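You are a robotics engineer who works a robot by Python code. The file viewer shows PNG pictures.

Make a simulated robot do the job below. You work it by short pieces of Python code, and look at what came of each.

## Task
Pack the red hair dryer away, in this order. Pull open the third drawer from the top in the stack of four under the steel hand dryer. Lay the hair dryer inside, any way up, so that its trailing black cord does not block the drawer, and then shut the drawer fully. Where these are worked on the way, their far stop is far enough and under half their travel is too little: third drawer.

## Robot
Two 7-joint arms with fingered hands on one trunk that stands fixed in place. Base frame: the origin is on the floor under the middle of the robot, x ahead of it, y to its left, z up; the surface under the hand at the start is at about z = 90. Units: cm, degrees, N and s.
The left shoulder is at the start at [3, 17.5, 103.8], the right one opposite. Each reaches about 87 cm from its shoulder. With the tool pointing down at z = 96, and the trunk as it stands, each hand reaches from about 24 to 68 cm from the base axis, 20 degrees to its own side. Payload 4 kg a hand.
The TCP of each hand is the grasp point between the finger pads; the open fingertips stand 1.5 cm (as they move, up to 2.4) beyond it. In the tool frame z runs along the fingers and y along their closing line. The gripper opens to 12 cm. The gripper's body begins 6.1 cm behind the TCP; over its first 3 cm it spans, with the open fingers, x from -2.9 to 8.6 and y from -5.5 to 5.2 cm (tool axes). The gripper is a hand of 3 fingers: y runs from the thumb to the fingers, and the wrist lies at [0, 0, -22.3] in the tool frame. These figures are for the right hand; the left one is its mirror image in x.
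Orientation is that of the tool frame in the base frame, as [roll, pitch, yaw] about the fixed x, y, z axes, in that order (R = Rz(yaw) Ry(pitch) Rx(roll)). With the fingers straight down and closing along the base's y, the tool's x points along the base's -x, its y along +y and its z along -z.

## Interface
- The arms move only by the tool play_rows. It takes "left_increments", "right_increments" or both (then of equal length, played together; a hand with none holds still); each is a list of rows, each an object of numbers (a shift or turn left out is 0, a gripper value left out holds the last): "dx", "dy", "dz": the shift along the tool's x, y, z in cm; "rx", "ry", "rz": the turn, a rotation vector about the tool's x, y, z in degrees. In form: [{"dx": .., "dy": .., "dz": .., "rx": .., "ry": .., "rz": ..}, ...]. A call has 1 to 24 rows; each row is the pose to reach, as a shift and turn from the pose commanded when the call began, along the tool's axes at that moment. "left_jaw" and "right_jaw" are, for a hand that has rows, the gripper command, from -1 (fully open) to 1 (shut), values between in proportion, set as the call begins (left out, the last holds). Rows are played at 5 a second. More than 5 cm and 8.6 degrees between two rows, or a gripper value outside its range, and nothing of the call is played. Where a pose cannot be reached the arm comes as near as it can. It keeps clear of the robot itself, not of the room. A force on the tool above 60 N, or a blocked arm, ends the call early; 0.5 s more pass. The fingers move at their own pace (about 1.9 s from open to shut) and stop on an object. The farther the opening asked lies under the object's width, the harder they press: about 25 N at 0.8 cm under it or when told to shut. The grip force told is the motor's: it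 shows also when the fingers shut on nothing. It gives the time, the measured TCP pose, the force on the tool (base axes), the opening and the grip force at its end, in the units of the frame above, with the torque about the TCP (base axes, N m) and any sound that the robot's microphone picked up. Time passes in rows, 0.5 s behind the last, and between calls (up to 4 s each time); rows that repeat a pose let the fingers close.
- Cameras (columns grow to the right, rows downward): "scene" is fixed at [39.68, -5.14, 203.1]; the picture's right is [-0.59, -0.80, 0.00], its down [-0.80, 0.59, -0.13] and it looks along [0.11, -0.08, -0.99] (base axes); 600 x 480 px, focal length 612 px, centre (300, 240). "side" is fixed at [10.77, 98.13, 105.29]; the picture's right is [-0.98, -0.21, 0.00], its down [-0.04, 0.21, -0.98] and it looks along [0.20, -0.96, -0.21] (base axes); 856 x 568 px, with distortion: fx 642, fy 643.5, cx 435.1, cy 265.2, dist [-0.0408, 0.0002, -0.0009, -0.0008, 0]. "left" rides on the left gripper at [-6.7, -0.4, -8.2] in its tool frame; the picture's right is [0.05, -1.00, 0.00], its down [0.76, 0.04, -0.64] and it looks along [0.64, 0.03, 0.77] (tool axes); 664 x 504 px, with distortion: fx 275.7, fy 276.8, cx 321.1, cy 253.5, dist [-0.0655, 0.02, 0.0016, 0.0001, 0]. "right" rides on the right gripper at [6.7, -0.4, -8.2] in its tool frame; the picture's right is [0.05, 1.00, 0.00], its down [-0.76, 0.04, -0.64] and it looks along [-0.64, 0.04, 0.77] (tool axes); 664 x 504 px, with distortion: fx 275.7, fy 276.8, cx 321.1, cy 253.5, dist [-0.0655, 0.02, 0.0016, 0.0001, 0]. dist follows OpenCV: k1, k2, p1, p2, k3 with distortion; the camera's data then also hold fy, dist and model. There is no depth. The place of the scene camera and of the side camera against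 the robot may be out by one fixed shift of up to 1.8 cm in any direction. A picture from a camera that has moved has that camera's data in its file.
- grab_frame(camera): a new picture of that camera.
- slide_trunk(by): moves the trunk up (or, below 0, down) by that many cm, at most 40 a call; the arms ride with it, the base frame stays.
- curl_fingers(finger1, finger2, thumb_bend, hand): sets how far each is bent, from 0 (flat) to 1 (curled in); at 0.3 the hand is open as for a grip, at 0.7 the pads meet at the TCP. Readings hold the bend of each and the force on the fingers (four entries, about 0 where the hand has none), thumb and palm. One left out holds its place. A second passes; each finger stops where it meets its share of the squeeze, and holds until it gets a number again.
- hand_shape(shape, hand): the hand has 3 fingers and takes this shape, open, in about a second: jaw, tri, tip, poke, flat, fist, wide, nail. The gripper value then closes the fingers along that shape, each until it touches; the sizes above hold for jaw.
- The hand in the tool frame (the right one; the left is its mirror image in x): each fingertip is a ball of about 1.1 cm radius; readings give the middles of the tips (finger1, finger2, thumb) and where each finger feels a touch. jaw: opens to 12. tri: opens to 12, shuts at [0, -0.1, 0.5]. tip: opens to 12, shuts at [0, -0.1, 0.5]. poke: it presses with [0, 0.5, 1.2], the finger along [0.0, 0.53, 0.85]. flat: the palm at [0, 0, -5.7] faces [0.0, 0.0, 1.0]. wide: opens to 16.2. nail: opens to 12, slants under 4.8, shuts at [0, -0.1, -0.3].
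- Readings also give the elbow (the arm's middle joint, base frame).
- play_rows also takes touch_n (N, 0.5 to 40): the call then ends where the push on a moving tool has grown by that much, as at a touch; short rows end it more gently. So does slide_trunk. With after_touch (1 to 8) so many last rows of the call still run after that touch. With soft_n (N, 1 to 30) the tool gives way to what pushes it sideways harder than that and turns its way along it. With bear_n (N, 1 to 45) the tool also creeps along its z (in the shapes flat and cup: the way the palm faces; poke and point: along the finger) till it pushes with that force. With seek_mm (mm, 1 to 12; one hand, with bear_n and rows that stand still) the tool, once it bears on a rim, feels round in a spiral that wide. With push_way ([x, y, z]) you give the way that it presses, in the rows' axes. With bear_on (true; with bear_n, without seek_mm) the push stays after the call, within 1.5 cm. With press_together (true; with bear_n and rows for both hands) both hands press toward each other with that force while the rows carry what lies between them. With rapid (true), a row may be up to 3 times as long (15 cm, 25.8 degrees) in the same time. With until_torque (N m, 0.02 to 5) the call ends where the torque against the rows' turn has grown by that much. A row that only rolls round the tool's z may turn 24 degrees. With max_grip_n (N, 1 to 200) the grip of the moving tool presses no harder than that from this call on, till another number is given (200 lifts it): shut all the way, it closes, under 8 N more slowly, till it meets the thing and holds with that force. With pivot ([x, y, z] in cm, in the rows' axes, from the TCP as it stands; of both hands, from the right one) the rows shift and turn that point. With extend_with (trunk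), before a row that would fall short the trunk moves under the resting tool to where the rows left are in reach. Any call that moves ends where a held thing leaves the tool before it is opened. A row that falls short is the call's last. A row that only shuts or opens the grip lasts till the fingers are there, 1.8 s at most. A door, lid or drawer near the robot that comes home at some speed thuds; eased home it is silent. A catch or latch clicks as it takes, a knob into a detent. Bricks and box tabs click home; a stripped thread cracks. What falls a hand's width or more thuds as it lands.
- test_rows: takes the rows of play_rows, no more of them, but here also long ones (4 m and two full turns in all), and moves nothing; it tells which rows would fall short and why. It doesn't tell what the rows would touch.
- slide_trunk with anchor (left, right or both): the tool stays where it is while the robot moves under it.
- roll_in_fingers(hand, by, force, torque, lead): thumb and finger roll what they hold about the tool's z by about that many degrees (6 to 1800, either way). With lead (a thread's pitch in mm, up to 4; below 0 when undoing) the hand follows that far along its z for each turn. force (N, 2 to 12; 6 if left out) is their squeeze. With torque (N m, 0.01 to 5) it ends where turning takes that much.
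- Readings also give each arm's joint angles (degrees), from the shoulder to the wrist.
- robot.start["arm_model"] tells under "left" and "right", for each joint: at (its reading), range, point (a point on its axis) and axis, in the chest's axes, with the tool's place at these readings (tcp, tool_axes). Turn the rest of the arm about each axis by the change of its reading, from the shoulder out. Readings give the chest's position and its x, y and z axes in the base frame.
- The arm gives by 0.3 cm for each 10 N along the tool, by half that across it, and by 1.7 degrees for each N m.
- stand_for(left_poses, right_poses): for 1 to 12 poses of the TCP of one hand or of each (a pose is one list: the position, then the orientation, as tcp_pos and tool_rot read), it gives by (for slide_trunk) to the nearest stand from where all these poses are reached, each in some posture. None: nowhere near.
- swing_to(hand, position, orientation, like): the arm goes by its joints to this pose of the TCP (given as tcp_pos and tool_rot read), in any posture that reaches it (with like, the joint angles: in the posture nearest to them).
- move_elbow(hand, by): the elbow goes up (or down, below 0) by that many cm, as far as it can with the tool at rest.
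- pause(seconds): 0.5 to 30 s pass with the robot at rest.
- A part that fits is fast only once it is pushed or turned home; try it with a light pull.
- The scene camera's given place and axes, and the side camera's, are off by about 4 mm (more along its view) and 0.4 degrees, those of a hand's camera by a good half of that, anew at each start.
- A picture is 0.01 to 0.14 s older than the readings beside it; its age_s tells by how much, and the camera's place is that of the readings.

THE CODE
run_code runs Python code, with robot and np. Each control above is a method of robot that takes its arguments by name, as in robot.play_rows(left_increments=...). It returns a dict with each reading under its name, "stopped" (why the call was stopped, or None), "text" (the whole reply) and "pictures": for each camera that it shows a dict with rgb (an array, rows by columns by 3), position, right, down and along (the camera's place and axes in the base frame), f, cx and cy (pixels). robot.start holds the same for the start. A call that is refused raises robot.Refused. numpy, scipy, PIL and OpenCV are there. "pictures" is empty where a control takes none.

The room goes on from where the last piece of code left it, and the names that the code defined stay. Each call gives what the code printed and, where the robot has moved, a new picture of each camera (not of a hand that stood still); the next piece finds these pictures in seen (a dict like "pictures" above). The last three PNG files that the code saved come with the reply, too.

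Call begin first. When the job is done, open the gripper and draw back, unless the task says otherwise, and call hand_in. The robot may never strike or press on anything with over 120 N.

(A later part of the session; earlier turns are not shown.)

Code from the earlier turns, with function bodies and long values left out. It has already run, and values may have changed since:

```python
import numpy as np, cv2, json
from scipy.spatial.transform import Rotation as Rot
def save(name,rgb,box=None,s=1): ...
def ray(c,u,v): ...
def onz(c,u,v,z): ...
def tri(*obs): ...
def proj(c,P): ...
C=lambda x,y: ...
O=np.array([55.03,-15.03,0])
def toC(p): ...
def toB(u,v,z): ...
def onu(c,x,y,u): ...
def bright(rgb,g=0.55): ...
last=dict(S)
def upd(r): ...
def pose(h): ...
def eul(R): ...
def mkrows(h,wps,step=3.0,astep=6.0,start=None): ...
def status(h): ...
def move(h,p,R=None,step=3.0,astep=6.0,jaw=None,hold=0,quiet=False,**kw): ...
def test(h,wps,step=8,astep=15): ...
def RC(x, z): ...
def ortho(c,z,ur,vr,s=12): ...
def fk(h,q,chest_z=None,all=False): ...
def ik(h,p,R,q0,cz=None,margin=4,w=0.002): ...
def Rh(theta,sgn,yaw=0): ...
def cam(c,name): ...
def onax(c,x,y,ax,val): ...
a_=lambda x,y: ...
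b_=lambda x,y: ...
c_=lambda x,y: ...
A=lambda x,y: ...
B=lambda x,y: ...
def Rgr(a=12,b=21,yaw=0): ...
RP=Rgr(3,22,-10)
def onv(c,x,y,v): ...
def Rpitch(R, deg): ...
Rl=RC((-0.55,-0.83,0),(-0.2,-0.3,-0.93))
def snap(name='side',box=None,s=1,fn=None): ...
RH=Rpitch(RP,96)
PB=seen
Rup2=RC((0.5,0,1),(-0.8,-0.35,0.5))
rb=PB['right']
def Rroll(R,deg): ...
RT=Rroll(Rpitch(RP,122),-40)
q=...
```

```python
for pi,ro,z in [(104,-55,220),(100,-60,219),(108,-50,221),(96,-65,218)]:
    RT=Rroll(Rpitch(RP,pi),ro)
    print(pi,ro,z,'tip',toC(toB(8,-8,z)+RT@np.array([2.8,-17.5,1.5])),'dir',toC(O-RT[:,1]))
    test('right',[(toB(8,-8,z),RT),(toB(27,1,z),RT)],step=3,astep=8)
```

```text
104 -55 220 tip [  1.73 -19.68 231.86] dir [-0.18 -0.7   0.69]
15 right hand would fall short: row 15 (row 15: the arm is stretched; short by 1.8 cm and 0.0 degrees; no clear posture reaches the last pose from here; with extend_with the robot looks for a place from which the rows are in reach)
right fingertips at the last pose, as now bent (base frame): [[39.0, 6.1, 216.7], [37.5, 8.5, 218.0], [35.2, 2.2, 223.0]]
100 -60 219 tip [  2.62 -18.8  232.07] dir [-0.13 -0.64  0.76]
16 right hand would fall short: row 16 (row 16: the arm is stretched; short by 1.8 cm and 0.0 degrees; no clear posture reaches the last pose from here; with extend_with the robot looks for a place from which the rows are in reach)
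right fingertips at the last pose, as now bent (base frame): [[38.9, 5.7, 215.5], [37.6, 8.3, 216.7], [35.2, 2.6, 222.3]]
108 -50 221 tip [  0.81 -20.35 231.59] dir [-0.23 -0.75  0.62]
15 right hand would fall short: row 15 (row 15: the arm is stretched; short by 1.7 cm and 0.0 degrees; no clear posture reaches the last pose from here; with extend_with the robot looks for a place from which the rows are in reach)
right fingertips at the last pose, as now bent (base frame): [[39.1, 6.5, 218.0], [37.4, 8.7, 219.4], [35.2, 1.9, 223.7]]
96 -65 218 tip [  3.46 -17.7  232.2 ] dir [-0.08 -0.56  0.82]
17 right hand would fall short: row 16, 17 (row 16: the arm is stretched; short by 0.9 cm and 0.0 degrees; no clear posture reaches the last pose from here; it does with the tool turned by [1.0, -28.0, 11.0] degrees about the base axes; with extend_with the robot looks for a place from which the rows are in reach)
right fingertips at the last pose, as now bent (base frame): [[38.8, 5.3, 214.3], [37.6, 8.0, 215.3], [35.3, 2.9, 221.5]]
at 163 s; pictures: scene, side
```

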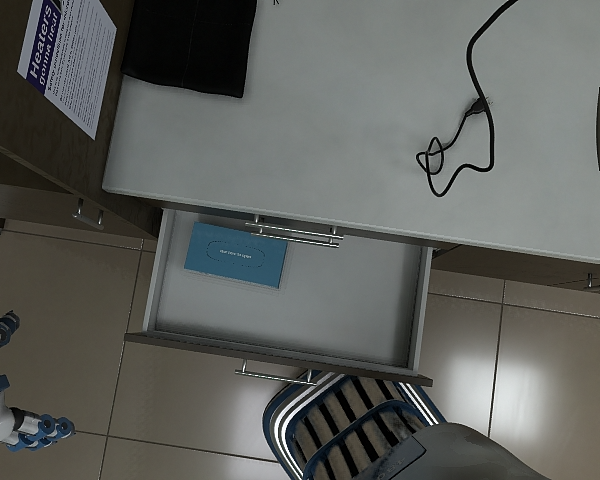

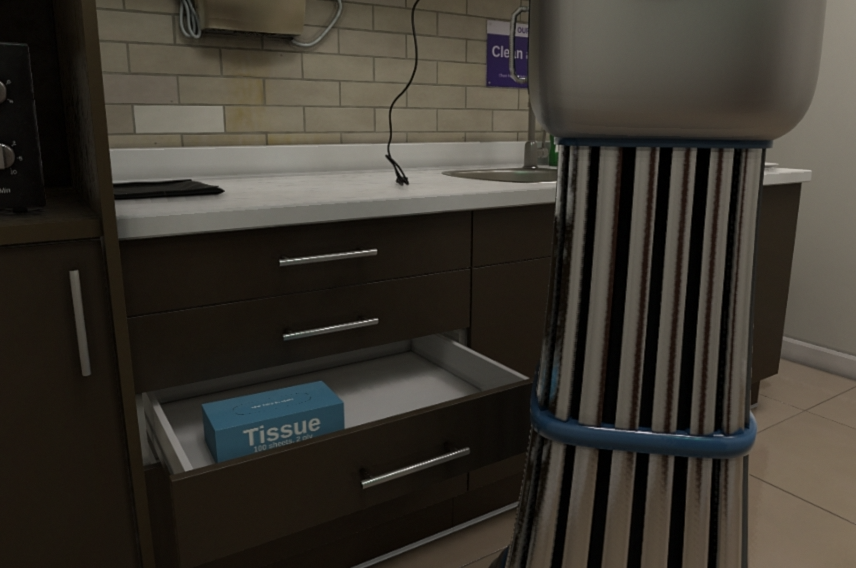

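```python
RT=Rroll(Rpitch(RP,102),-52)
r=move('right',toB(7,-8,219),RT,step=0.5,astep=2.4,touch_n=8)
r=upd(robot.pause(seconds=2)); status('right')
```

```text
right C [  7.2   -8.07 219.01] rot [-51.0, 28.0, -55.2] F(uvz) [ 0.43 -0.56 -4.3 ] M [0.22, -0.03, 0.01] w 5.96 g 24.3 elbowC [ 25.22 -33.08 178.25] q [-29.6, 17.2, 21.1, 22.0, -43.8, 27.7, -144.6] stop None
right C [  7.15  -7.93 219.04] rot [-51.1, 28.0, -55.3] F(uvz) [-0.64 -0.22 -4.4 ] M [0.2, -0.06, -0.02] w 5.96 g 24.2 elbowC [ 25.12 -33.41 178.53] q [-29.6, 17.2, 21.1, 22.0, -43.8, 27.7, -144.6] stop None
at 170 s; pictures: scene, right, side
```

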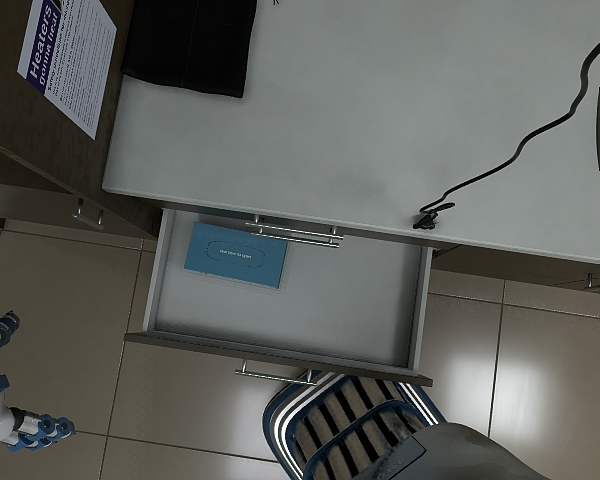

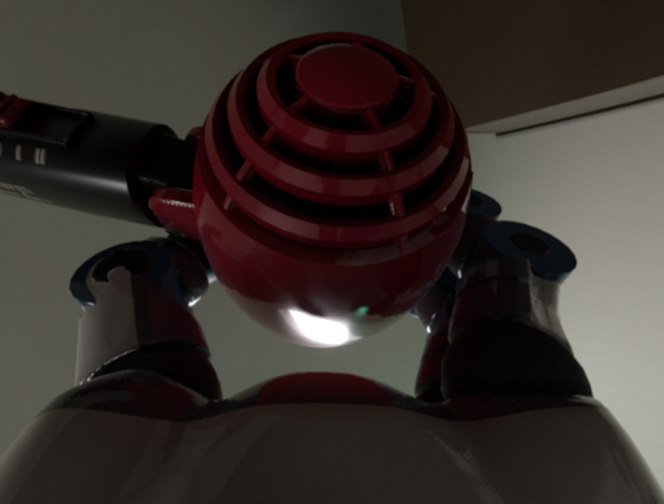

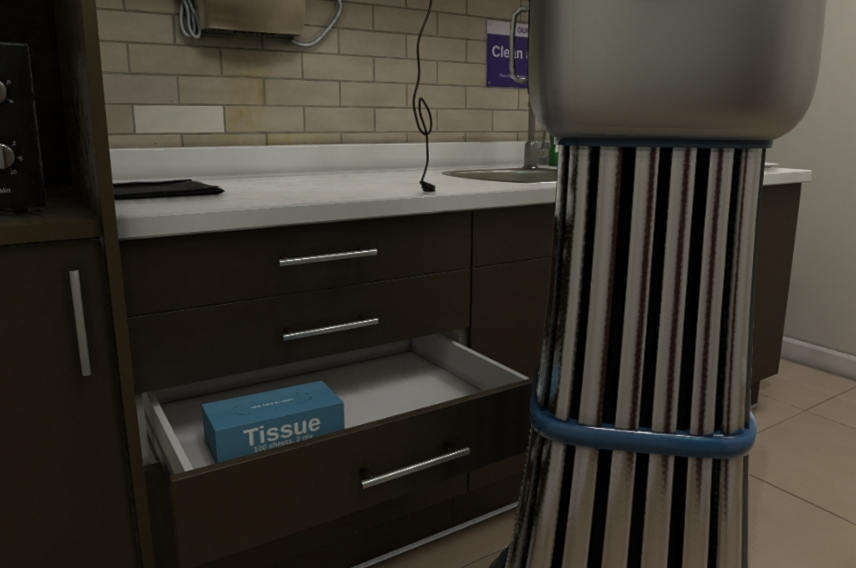

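```python
test('right',[(toB(19,-1,218),RT),(toB(30,-1,212),RH)],step=3,astep=8)
r=move('right',toB(19,-1,218),RT,step=0.6,astep=2,touch_n=8)
snap('side',(250,0,600,450),2,'a.png')
r=move('right',toB(30,-1,212),RH,step=0.55,astep=2.3,touch_n=8)
r=upd(robot.pause(seconds=3)); status('right')
```

```text
12 every row is in reach
right fingertips at the last pose, as now bent (base frame): [[33.3, 9.4, 210.4], [31.9, 9.3, 213.1], [34.2, 1.4, 212.2]]
right C [ 18.84  -1.04 217.78] rot [-50.7, 27.5, -55.7] F(uvz) [-1.13 -0.29 -4.2 ] M [0.2, -0.05, -0.04] w 5.96 g 25.2 elbowC [ 29.84 -33.87 179.8 ] q [-55.1, 16.0, 2.7, 39.9, -86.1, 28.2, -99.8] stop None
right C [ 30.06  -1.01 211.88] rot [-6.9, 61.8, 5.9] F(uvz) [-0.21 -0.35 -3.8 ] M [0.16, 0.07, -0.01] w 5.92 g 24.9 elbowC [ 31.32 -38.24 180.15] q [-69.2, 10.1, 5.4, 61.8, -104.2, 48.4, -30.2] stop None
right C [ 30.05  -0.99 211.86] rot [-7.0, 61.8, 5.8] F(uvz) [ 0.21  0.5  -4.  ] M [0.18, 0.04, -0.02] w 5.92 g 24.6 elbowC [ 31.32 -38.24 180.15] q [-69.2, 10.1, 5.4, 61.8, -104.2, 48.4, -30.2] stop None
at 187 s; pictures: scene, right, side, a.png
```

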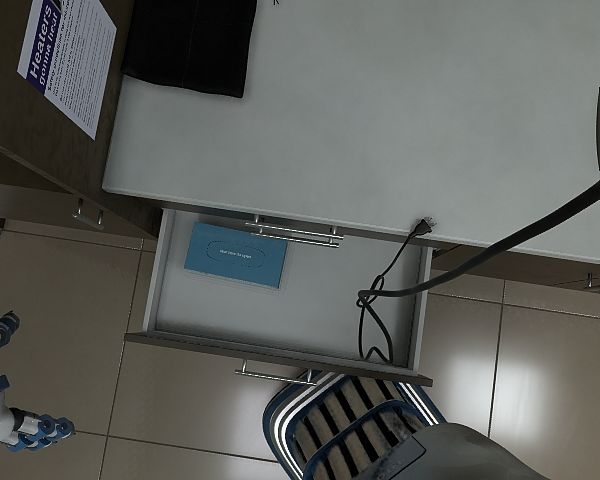

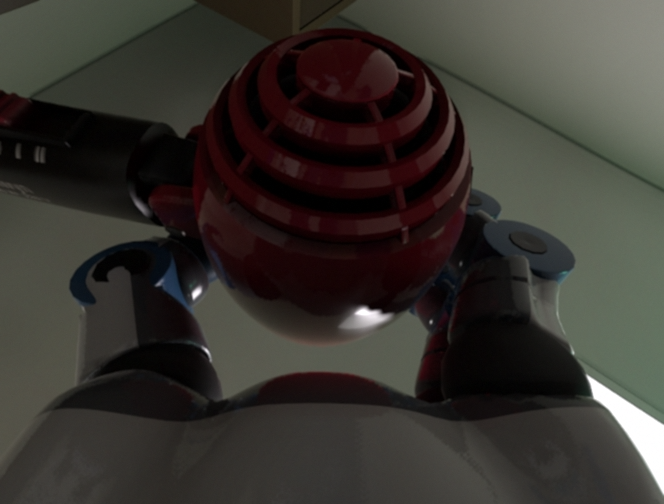

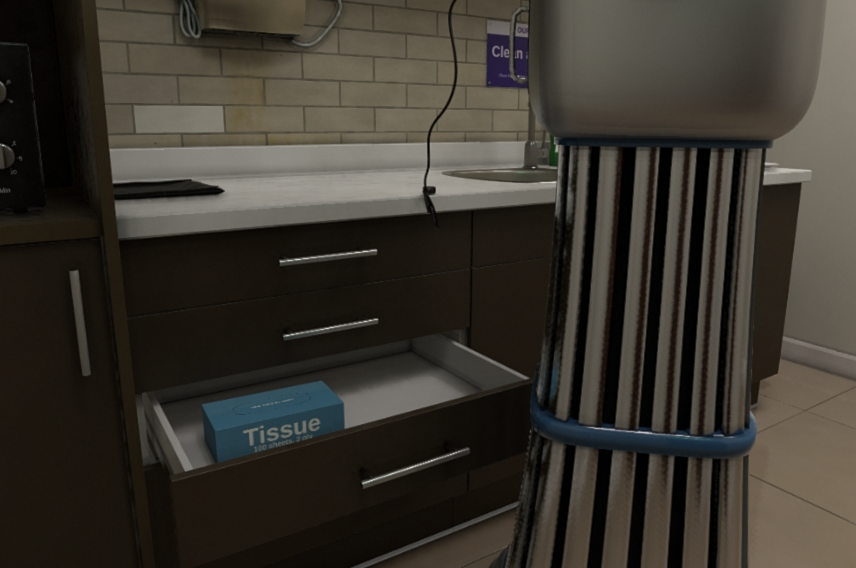

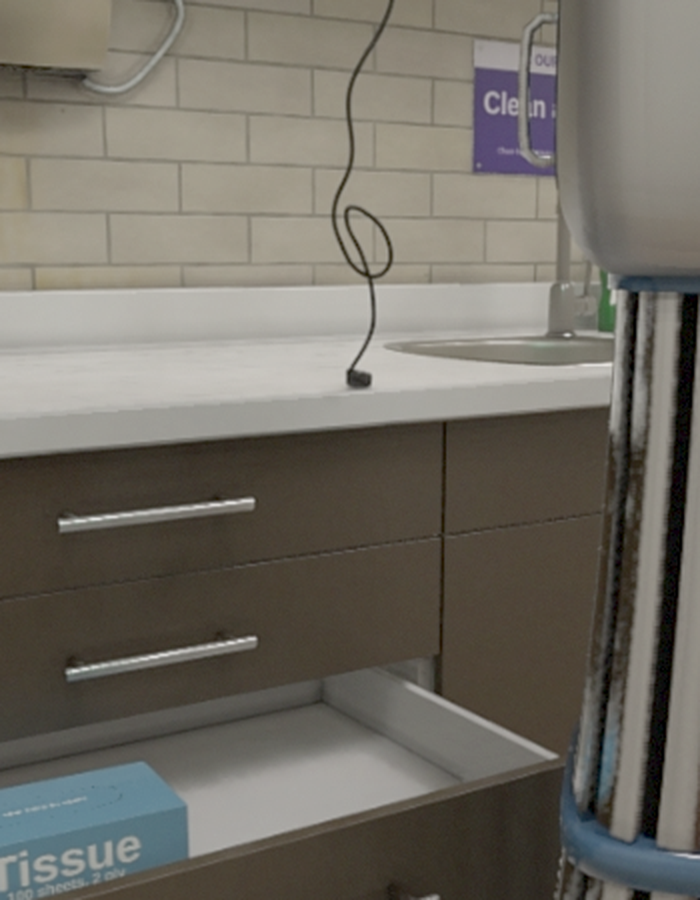

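```python
RT2=Rroll(Rpitch(RP,102),-60)
test('right',[(toB(25,-3,219.5),RT2)],step=3,astep=8)
r=move('right',toB(25,-3,219.5),RT2,step=0.55,astep=2.6,touch_n=8)
r=upd(robot.pause(seconds=3)); status('right')
```

```text
8 every row is in reach
right fingertips at the last pose, as now bent (base frame): [[37.7, 1.6, 216.4], [36.3, 3.9, 217.5], [33.8, -1.7, 222.9]]
right C [ 24.99  -2.94 219.77] rot [-53.3, 21.6, -61.1] F(uvz) [ 0.78 -0.63 -4.5 ] M [0.18, -0.04, -0.03] w 5.94 g 25.1 elbowC [ 32.79 -32.58 179.58] q [-63.9, 19.8, 6.9, 31.7, -88.7, 38.0, -114.7] stop None
right C [ 24.98  -2.95 219.77] rot [-53.3, 21.6, -61.1] F(uvz) [-0.36  0.63 -3.7 ] M [0.22, -0.08, 0.01] w 5.94 g 25.2 elbowC [ 32.79 -32.58 179.58] q [-63.9, 19.8, 6.9, 31.7, -88.7, 38.0, -114.7] stop None
at 195 s; pictures: scene, right, side
```

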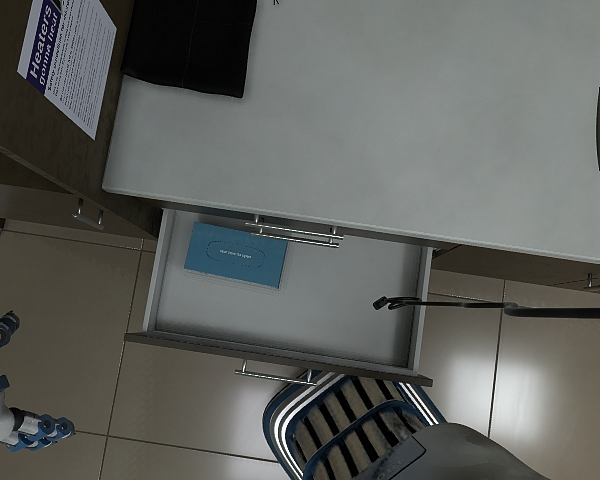

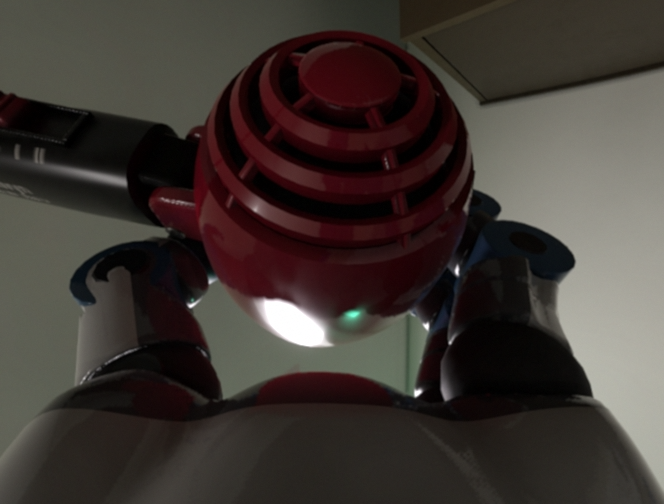

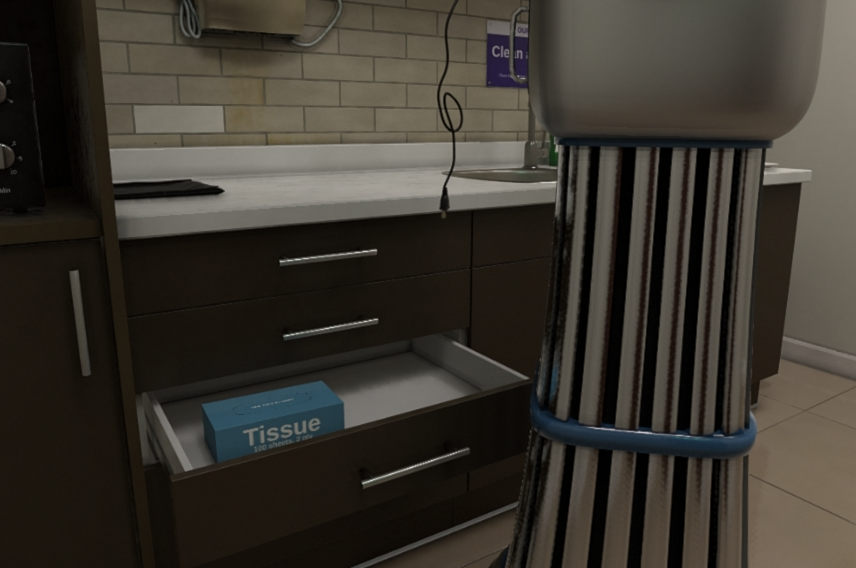

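```python
r=move('right',toB(26,-3,211),RH,step=0.55,astep=2.6,touch_n=8)
r=upd(robot.slide_trunk(by=-13)); status('right')
r=upd(robot.pause(seconds=3))
```

```text
right C [ 25.92  -3.06 210.88] rot [-6.9, 61.6, 5.8] F(uvz) [-0.14 -0.57 -4.5 ] M [0.19, 0.08, -0.01] w 5.88 g 24.7 elbowC [ 29.16 -41.94 179.6 ] q [-64.7, 3.1, 4.4, 69.8, -104.3, 43.8, -27.0] stop None
right C [ 26.04  -3.13 197.83] rot [-6.9, 61.6, 5.8] F(uvz) [-0.7  -0.43 -4.2 ] M [0.21, 0.08, 0.05] w 5.88 g 25.0 elbowC [ 29.09 -41.18 166.63] q [-63.6, 3.2, 5.6, 69.7, -104.4, 43.9, -27.0] stop None
at 210 s; pictures: scene, right, left, side
```

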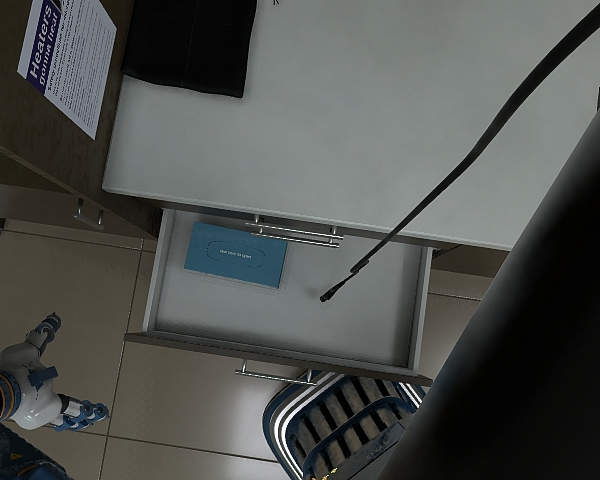

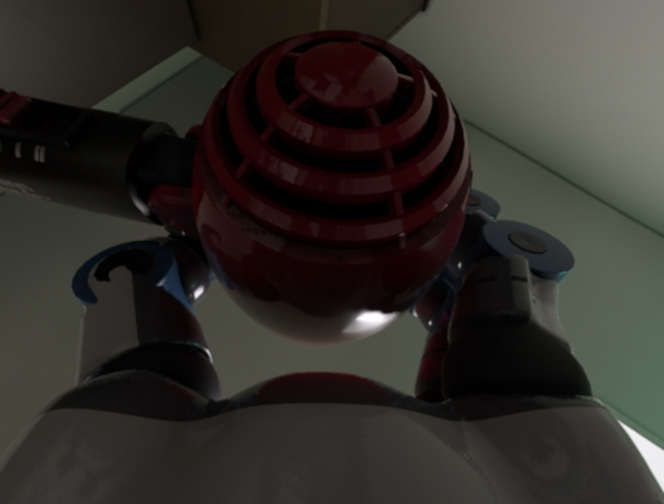

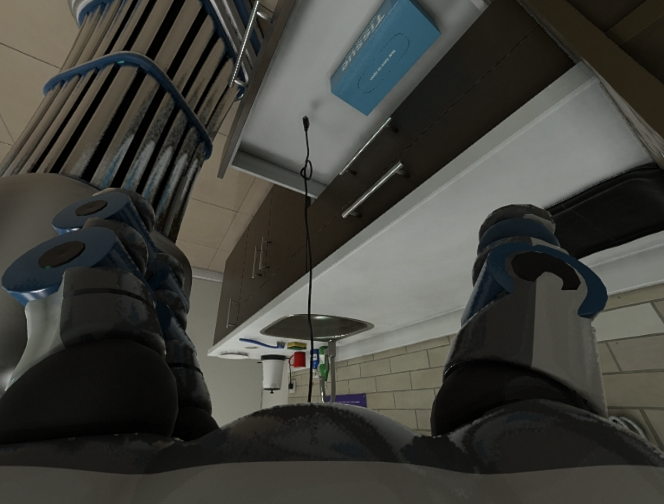

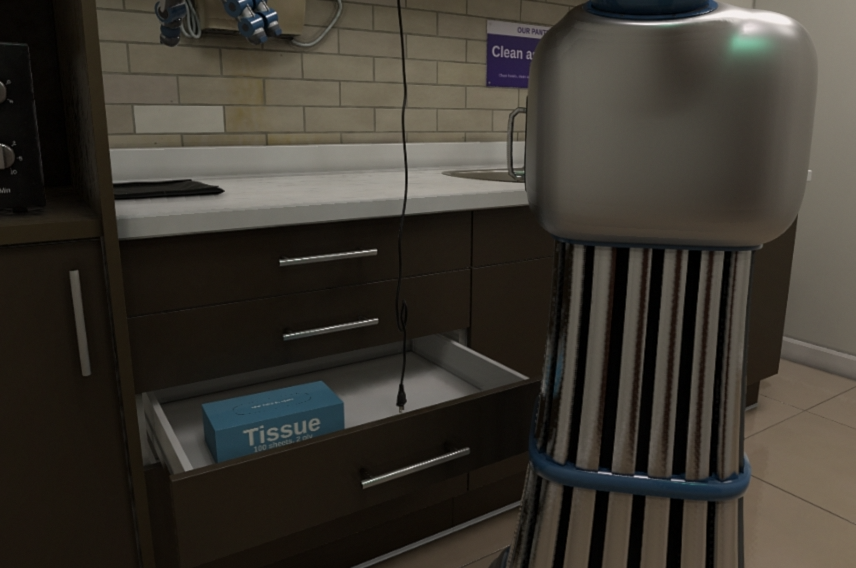

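```python
PC=seen
print(toC(tri((cam(PC['side'],'side'),401,399),(PC['left'],306,124),(cam(PC['scene'],'scene'),326,297))[0]))
print(toC(tri((cam(PC['side'],'side'),402,318),(cam(PC['scene'],'scene'),360,265))[0]))
r=move('right',toB(22,-9,195),Rpitch(RP,85),step=0.6,astep=2)
r=upd(robot.slide_trunk(by=-10)); status('right')
snap('scene',(230,190,450,400),4,'a.png')
r=upd(robot.slide_trunk(by=-10)); status('right')
snap('scene',(230,190,450,400),4,'b.png');
```

```text
[ 9.78 -9.1  52.48]
[  1.94 -14.73  65.95]
right C [ 21.83  -9.04 195.06] rot [-11.1, 72.7, 1.5] F(uvz) [-0.35  0.21 -4.8 ] M [0.24, 0.08, 0.01] w 5.87 g 25.4 elbowC [ 27.58 -46.83 165.15] q [-63.0, -6.2, 5.7, 72.8, -84.9, 49.8, -44.2] stop None
right C [ 22.16  -9.08 185.03] rot [-11.2, 72.7, 1.4] F(uvz) [-0.56 -0.29 -3.7 ] M [0.17, 0.05, -0.01] w 5.87 g 25.3 elbowC [ 27.36 -46.54 155.42] q [-65.1, -6.0, 4.2, 72.4, -85.1, 50.3, -44.5] stop None
right C [ 22.03  -9.1  175.  ] rot [-11.2, 72.6, 1.2] F(uvz) [-0.07 -0.35 -4.4 ] M [0.16, 0.01, -0.01] w 5.87 g 25.1 elbowC [ 27.58 -46.69 145.44] q [-64.4, -6.0, 4.7, 72.4, -85.0, 50.1, -44.6] stop None
at 217 s; pictures: scene, right, left, side, a.png, b.png
```

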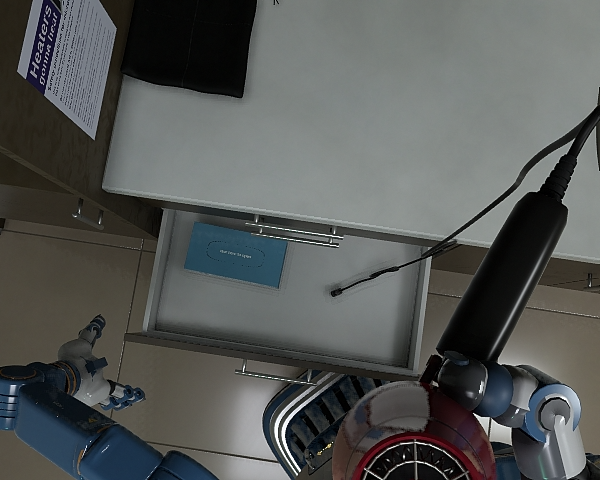

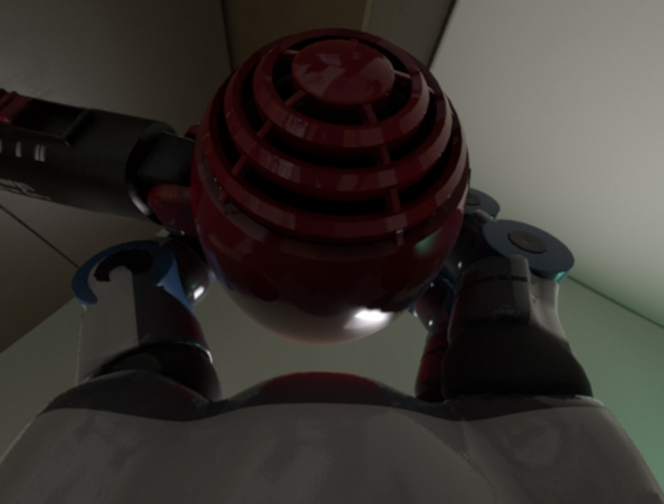

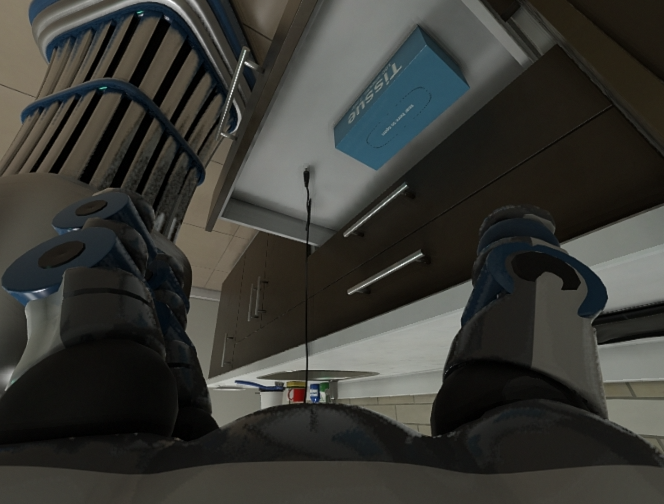

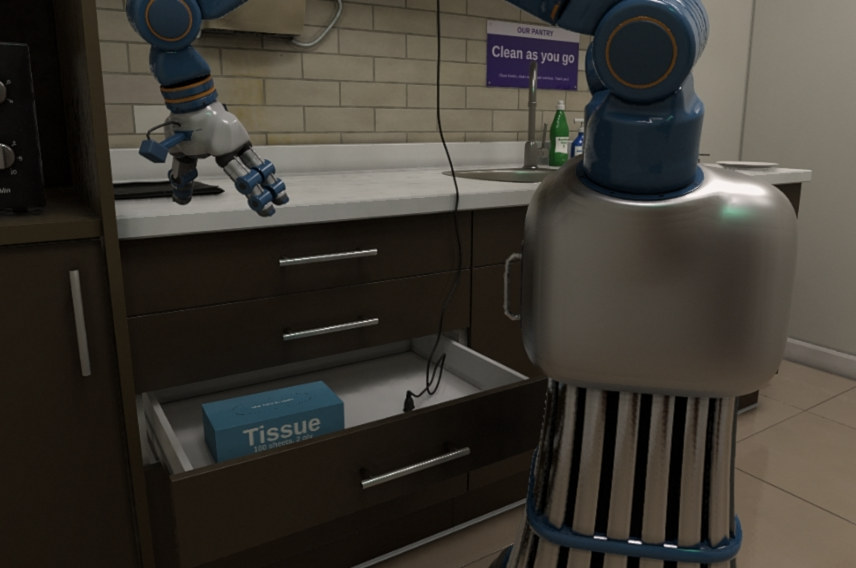

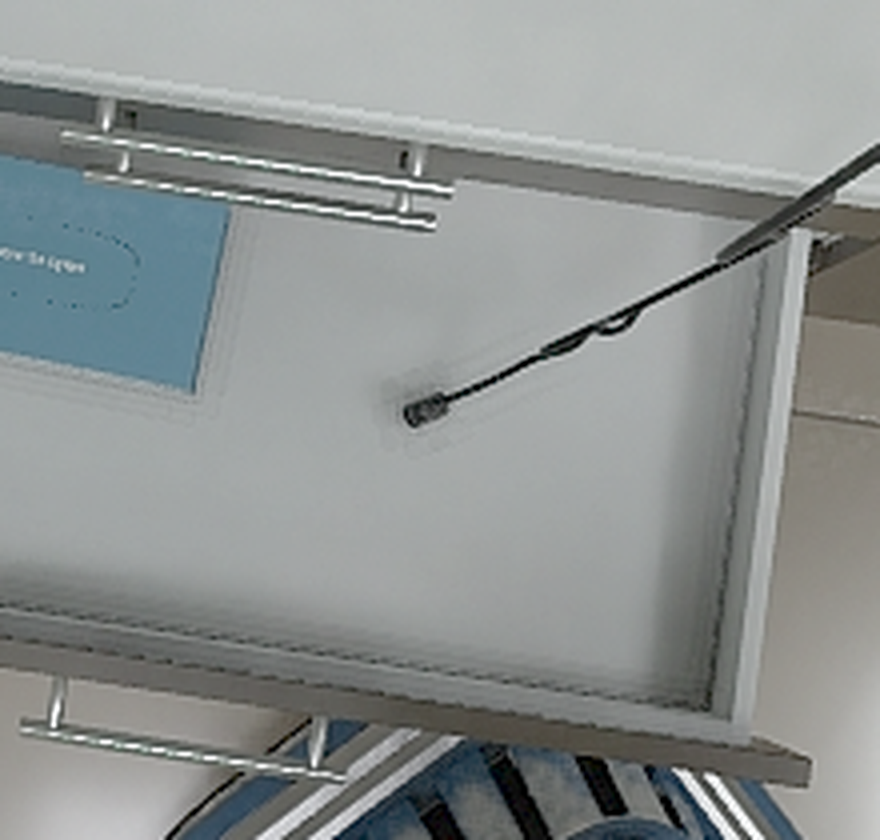

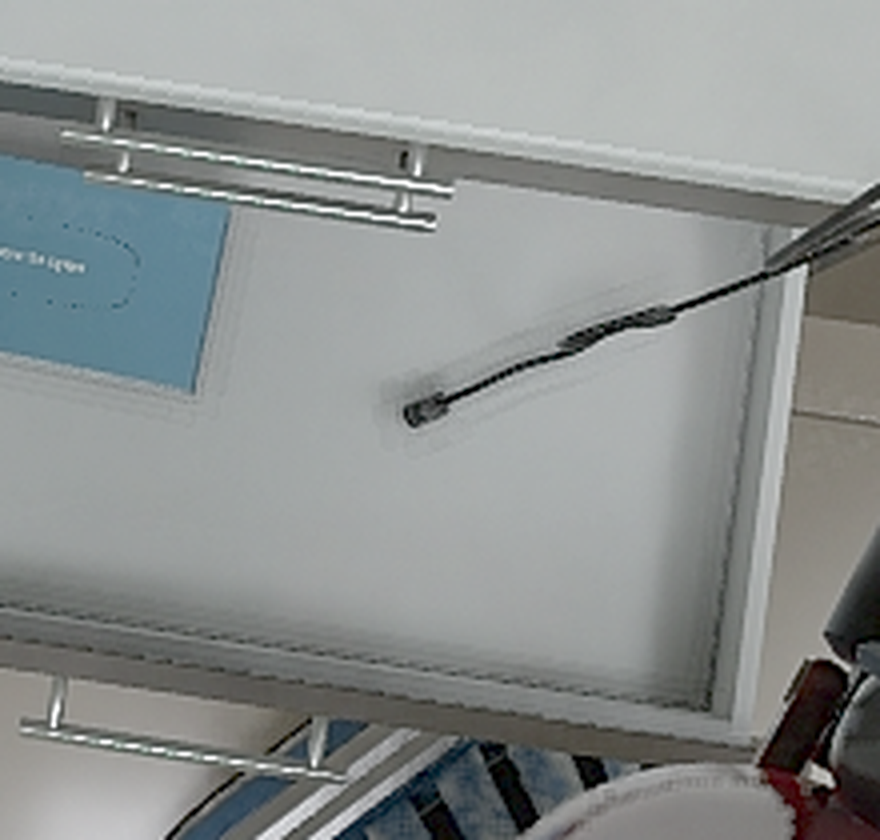

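```python
Rl2=RC((-0.45,-0.89,0),(-0.15,-0.3,-0.94))
test('left',[(toB(34,38,92),Rl2)],step=4,astep=12)
r=move('left',toB(34,38,92),Rl2,step=2.5,astep=6)
test('right',[(toB(25,4,165),Rpitch(RP,70))],step=3,astep=8)
r=move('right',toB(25,4,165),Rpitch(RP,70),step=0.8,astep=2)
```

```text
4 every row is in reach
left fingertips at the last pose, as now bent (base frame): [[51.2, 39.4, 91.0], [50.4, 36.7, 91.9], [64.4, 33.6, 91.6]]
left C [33.78 37.94 91.9 ] rot [179.7, -19.6, -107.8] F(uvz) [ 0.21  0.35 -0.6 ] M [0.03, 0.01, -0.02] w 11.87 g 0.1 elbowC [ 44.34  15.26 120.29] q [6.8, 70.4, -53.7, 41.6, -135.2, -87.0, -55.7] stop None
6 every row is in reach
right fingertips at the last pose, as now bent (base frame): [[39.8, 9.3, 163.2], [39.7, 9.5, 166.3], [41.3, 1.3, 165.3]]
right C [ 25.1    4.24 165.  ] rot [-60.0, 86.2, -48.4] F(uvz) [ 0.71 -0.28 -3.2 ] M [0.16, 0.02, 0.01] w 5.93 g 25.0 elbowC [ 29.87 -38.75 146.67] q [-62.3, 8.1, 4.8, 72.3, -81.6, 56.4, -35.9] stop None
at 224 s; pictures: scene, right, left, side
```

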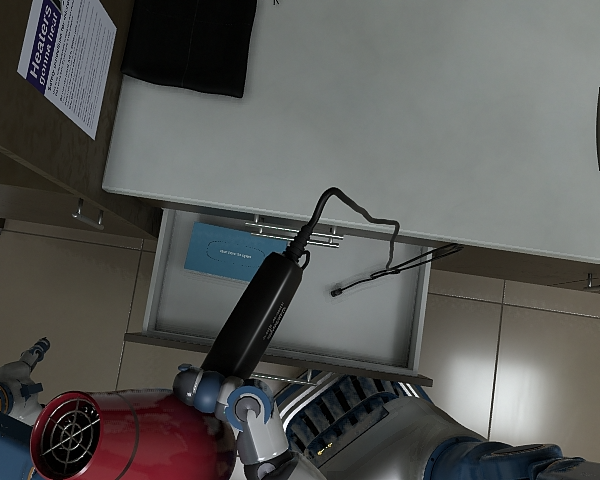

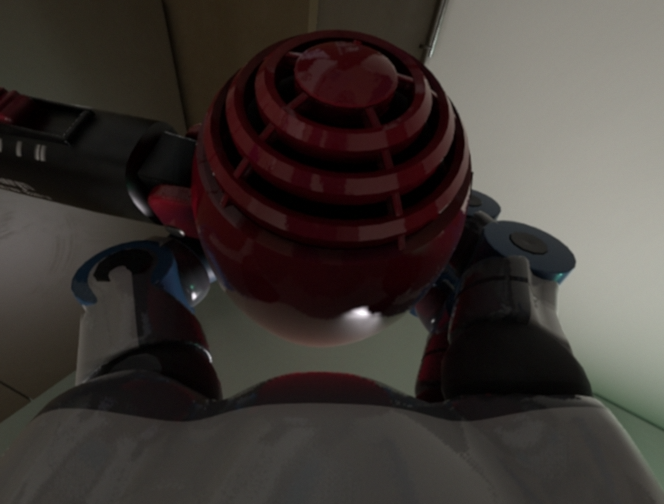

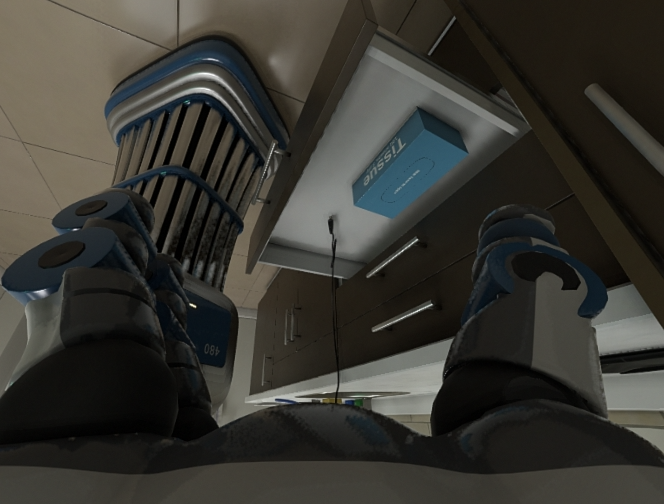

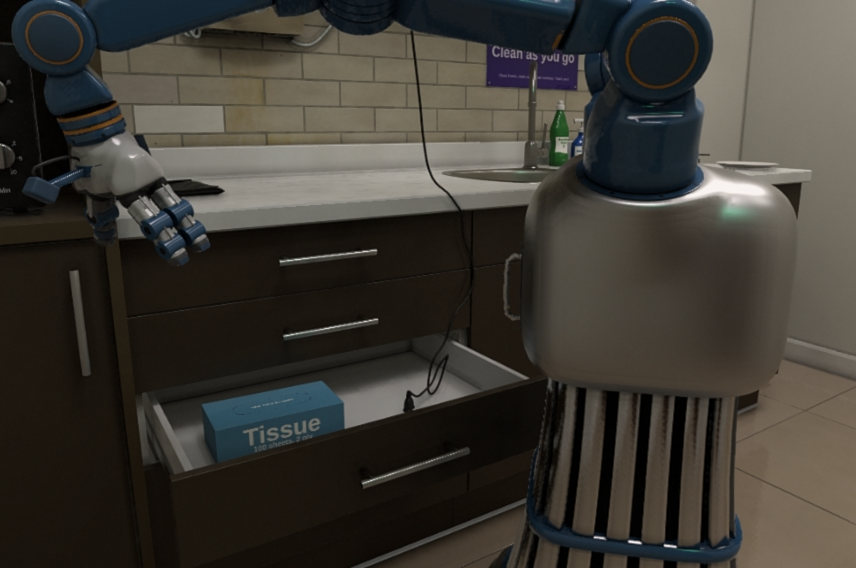

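```python
Rl3=RC((-0.55,-0.83,0.0),(-0.2,-0.3,-0.93))
test('left',[(toB(40,33,72),Rl3)],step=4,astep=12)
r=move('left',toB(40,33,72),Rl3,step=2.5,astep=6)
r=upd(robot.slide_trunk(by=16)); status('right')
test('right',[(toB(30,2,172),Rpitch(RP,40))],step=3,astep=8)
r=move('right',toB(30,2,172),Rpitch(RP,40),step=0.7,astep=1.5)
```

```text
6 every row is in reach
left fingertips at the last pose, as now bent (base frame): [[43.0, 39.4, 71.0], [42.5, 36.7, 72.0], [56.8, 35.3, 71.7]]
left C [40.27 32.89 71.79] rot [-179.9, -21.2, -101.5] F(uvz) [ 1.27 -0.28  0.5 ] M [-0.04, 0.01, 0.0] w 11.87 g 0.0 elbowC [ 44.72  16.14 112.81] q [13.2, 81.0, -47.7, 59.2, -126.6, -63.4, -69.0] stop None
right C [ 24.98   4.17 180.96] rot [-60.2, 86.1, -48.5] F(uvz) [-0.29  0.85 -4.8 ] M [0.18, 0.03, -0.01] w 5.92 g 25.3 elbowC [ 29.96 -38.76 162.76] q [-63.6, 8.1, 3.2, 72.4, -81.4, 56.1, -35.8] stop None
4 every row is in reach
right fingertips at the last pose, as now bent (base frame): [[33.9, 11.3, 170.3], [35.4, 11.7, 172.9], [36.2, 3.6, 172.1]]
right C [ 30.09   2.08 172.08] rot [-173.7, 61.8, -162.9] F(uvz) [ 1.21 -0.77 -4.3 ] M [0.14, -0.02, 0.0] w 5.92 g 24.8 elbowC [ 31.67 -36.23 163.18] q [-66.3, 14.0, 7.7, 62.3, -59.3, 83.7, -46.0] stop None
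at 234 s; pictures: scene, right, left, side
```

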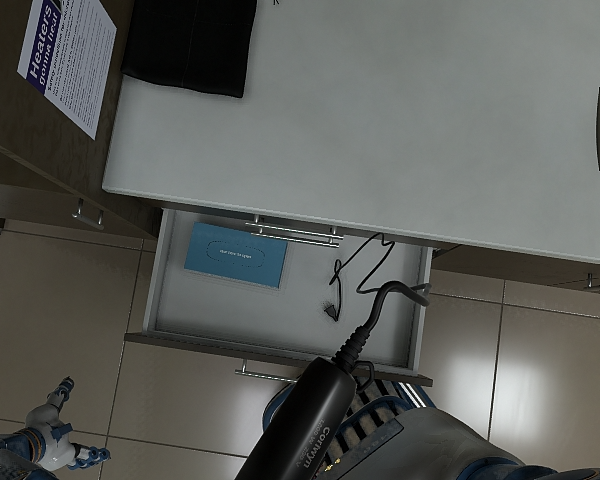

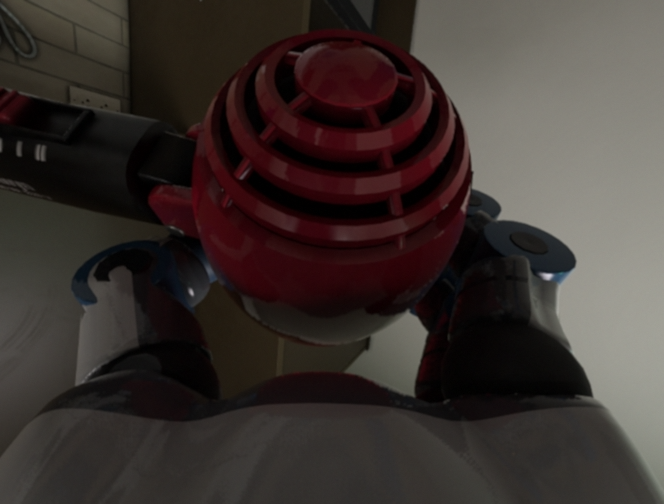

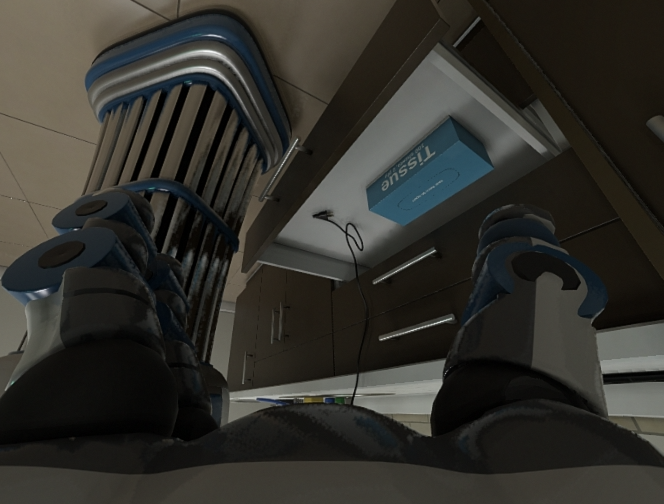

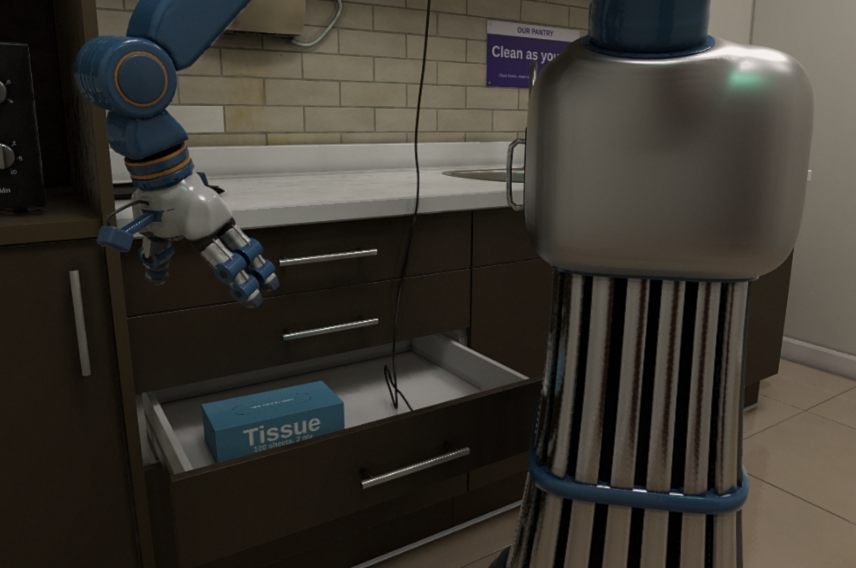

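```python
r=upd(robot.slide_trunk(by=8,anchor='right')); status('right'); print(last['chest position'])
R_=Rpitch(Rgr(3,22,-10),20)
test('right',[(toB(33,17,168),R_)],step=3,astep=8)
r=move('right',toB(33,17,168),R_,step=0.8,astep=1.5)
```

```text
right C [ 30.15   1.93 172.05] rot [-173.7, 61.9, -162.8] F(uvz) [ 1.06 -0.35 -4.1 ] M [0.17, -0.01, -0.01] w 5.92 g 24.7 elbowC [ 29.86 -40.34 170.74] q [-64.0, 5.9, 7.3, 87.3, -60.8, 73.1, -32.3] stop None
[0.06, -0.0, 137.7]
6 every row is in reach
right fingertips at the last pose, as now bent (base frame): [[42.0, 23.9, 166.5], [44.2, 24.5, 168.5], [44.7, 16.3, 168.1]]
right C [ 33.03  16.98 168.07] rot [-175.6, 41.8, -164.9] F(uvz) [-0.07  0.49 -3.9 ] M [0.18, -0.05, -0.01] w 5.92 g 25.1 elbowC [ 37.93 -17.75 163.99] q [-60.9, 49.2, 7.2, 23.6, -47.8, 94.6, -55.4] stop None
at 242 s; pictures: scene, right, left, side
```

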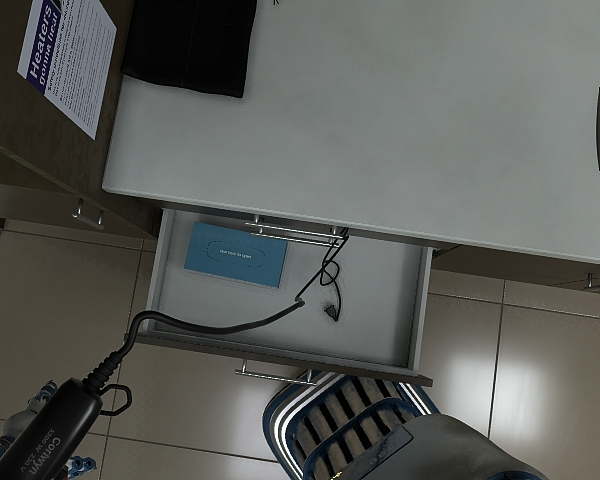

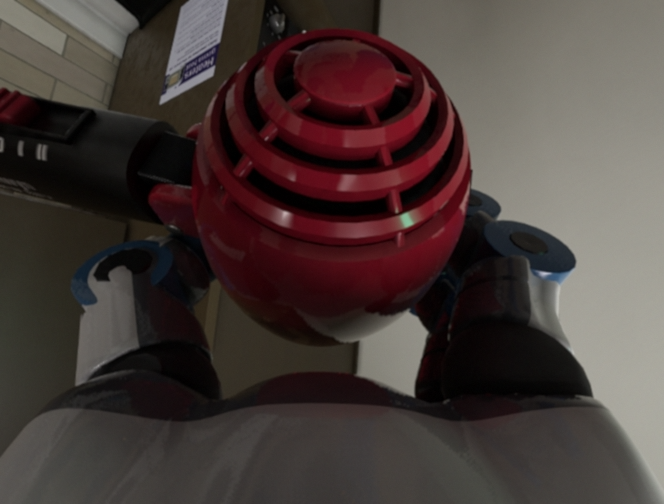

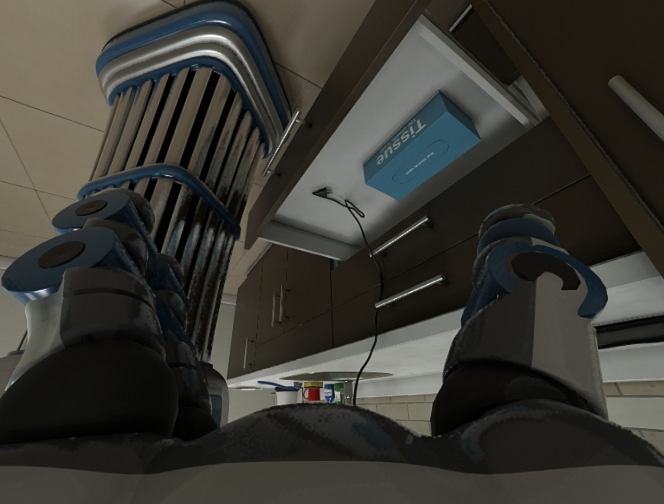

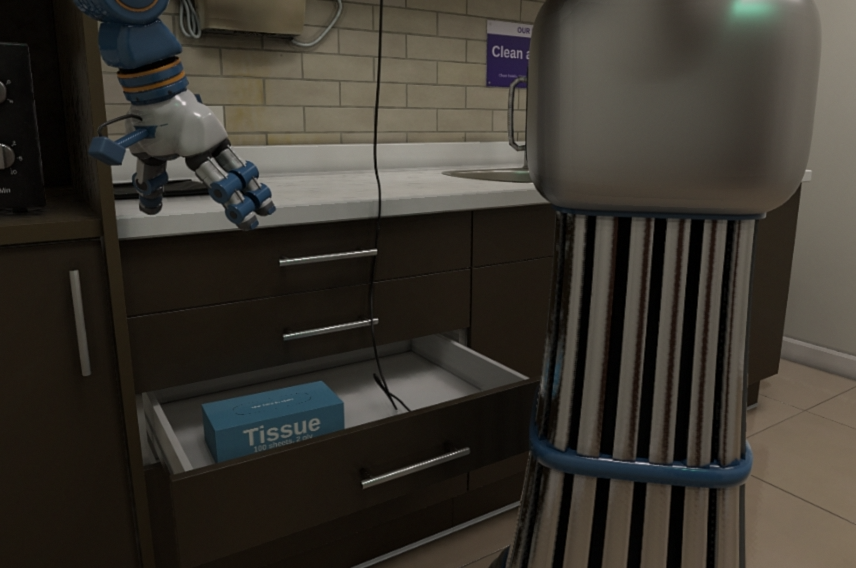

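```python
PD=seen
save('a.png',bright(PD['side']['rgb']),(310,200,470,430),4.5)
save('b.png',bright(PD['left']['rgb']),(290,160,460,410),4.2)
save('c.png',bright(PD['scene']['rgb']),(270,205,390,335),8)
```

```text
at 242 s; pictures: a.png, b.png, c.png
```

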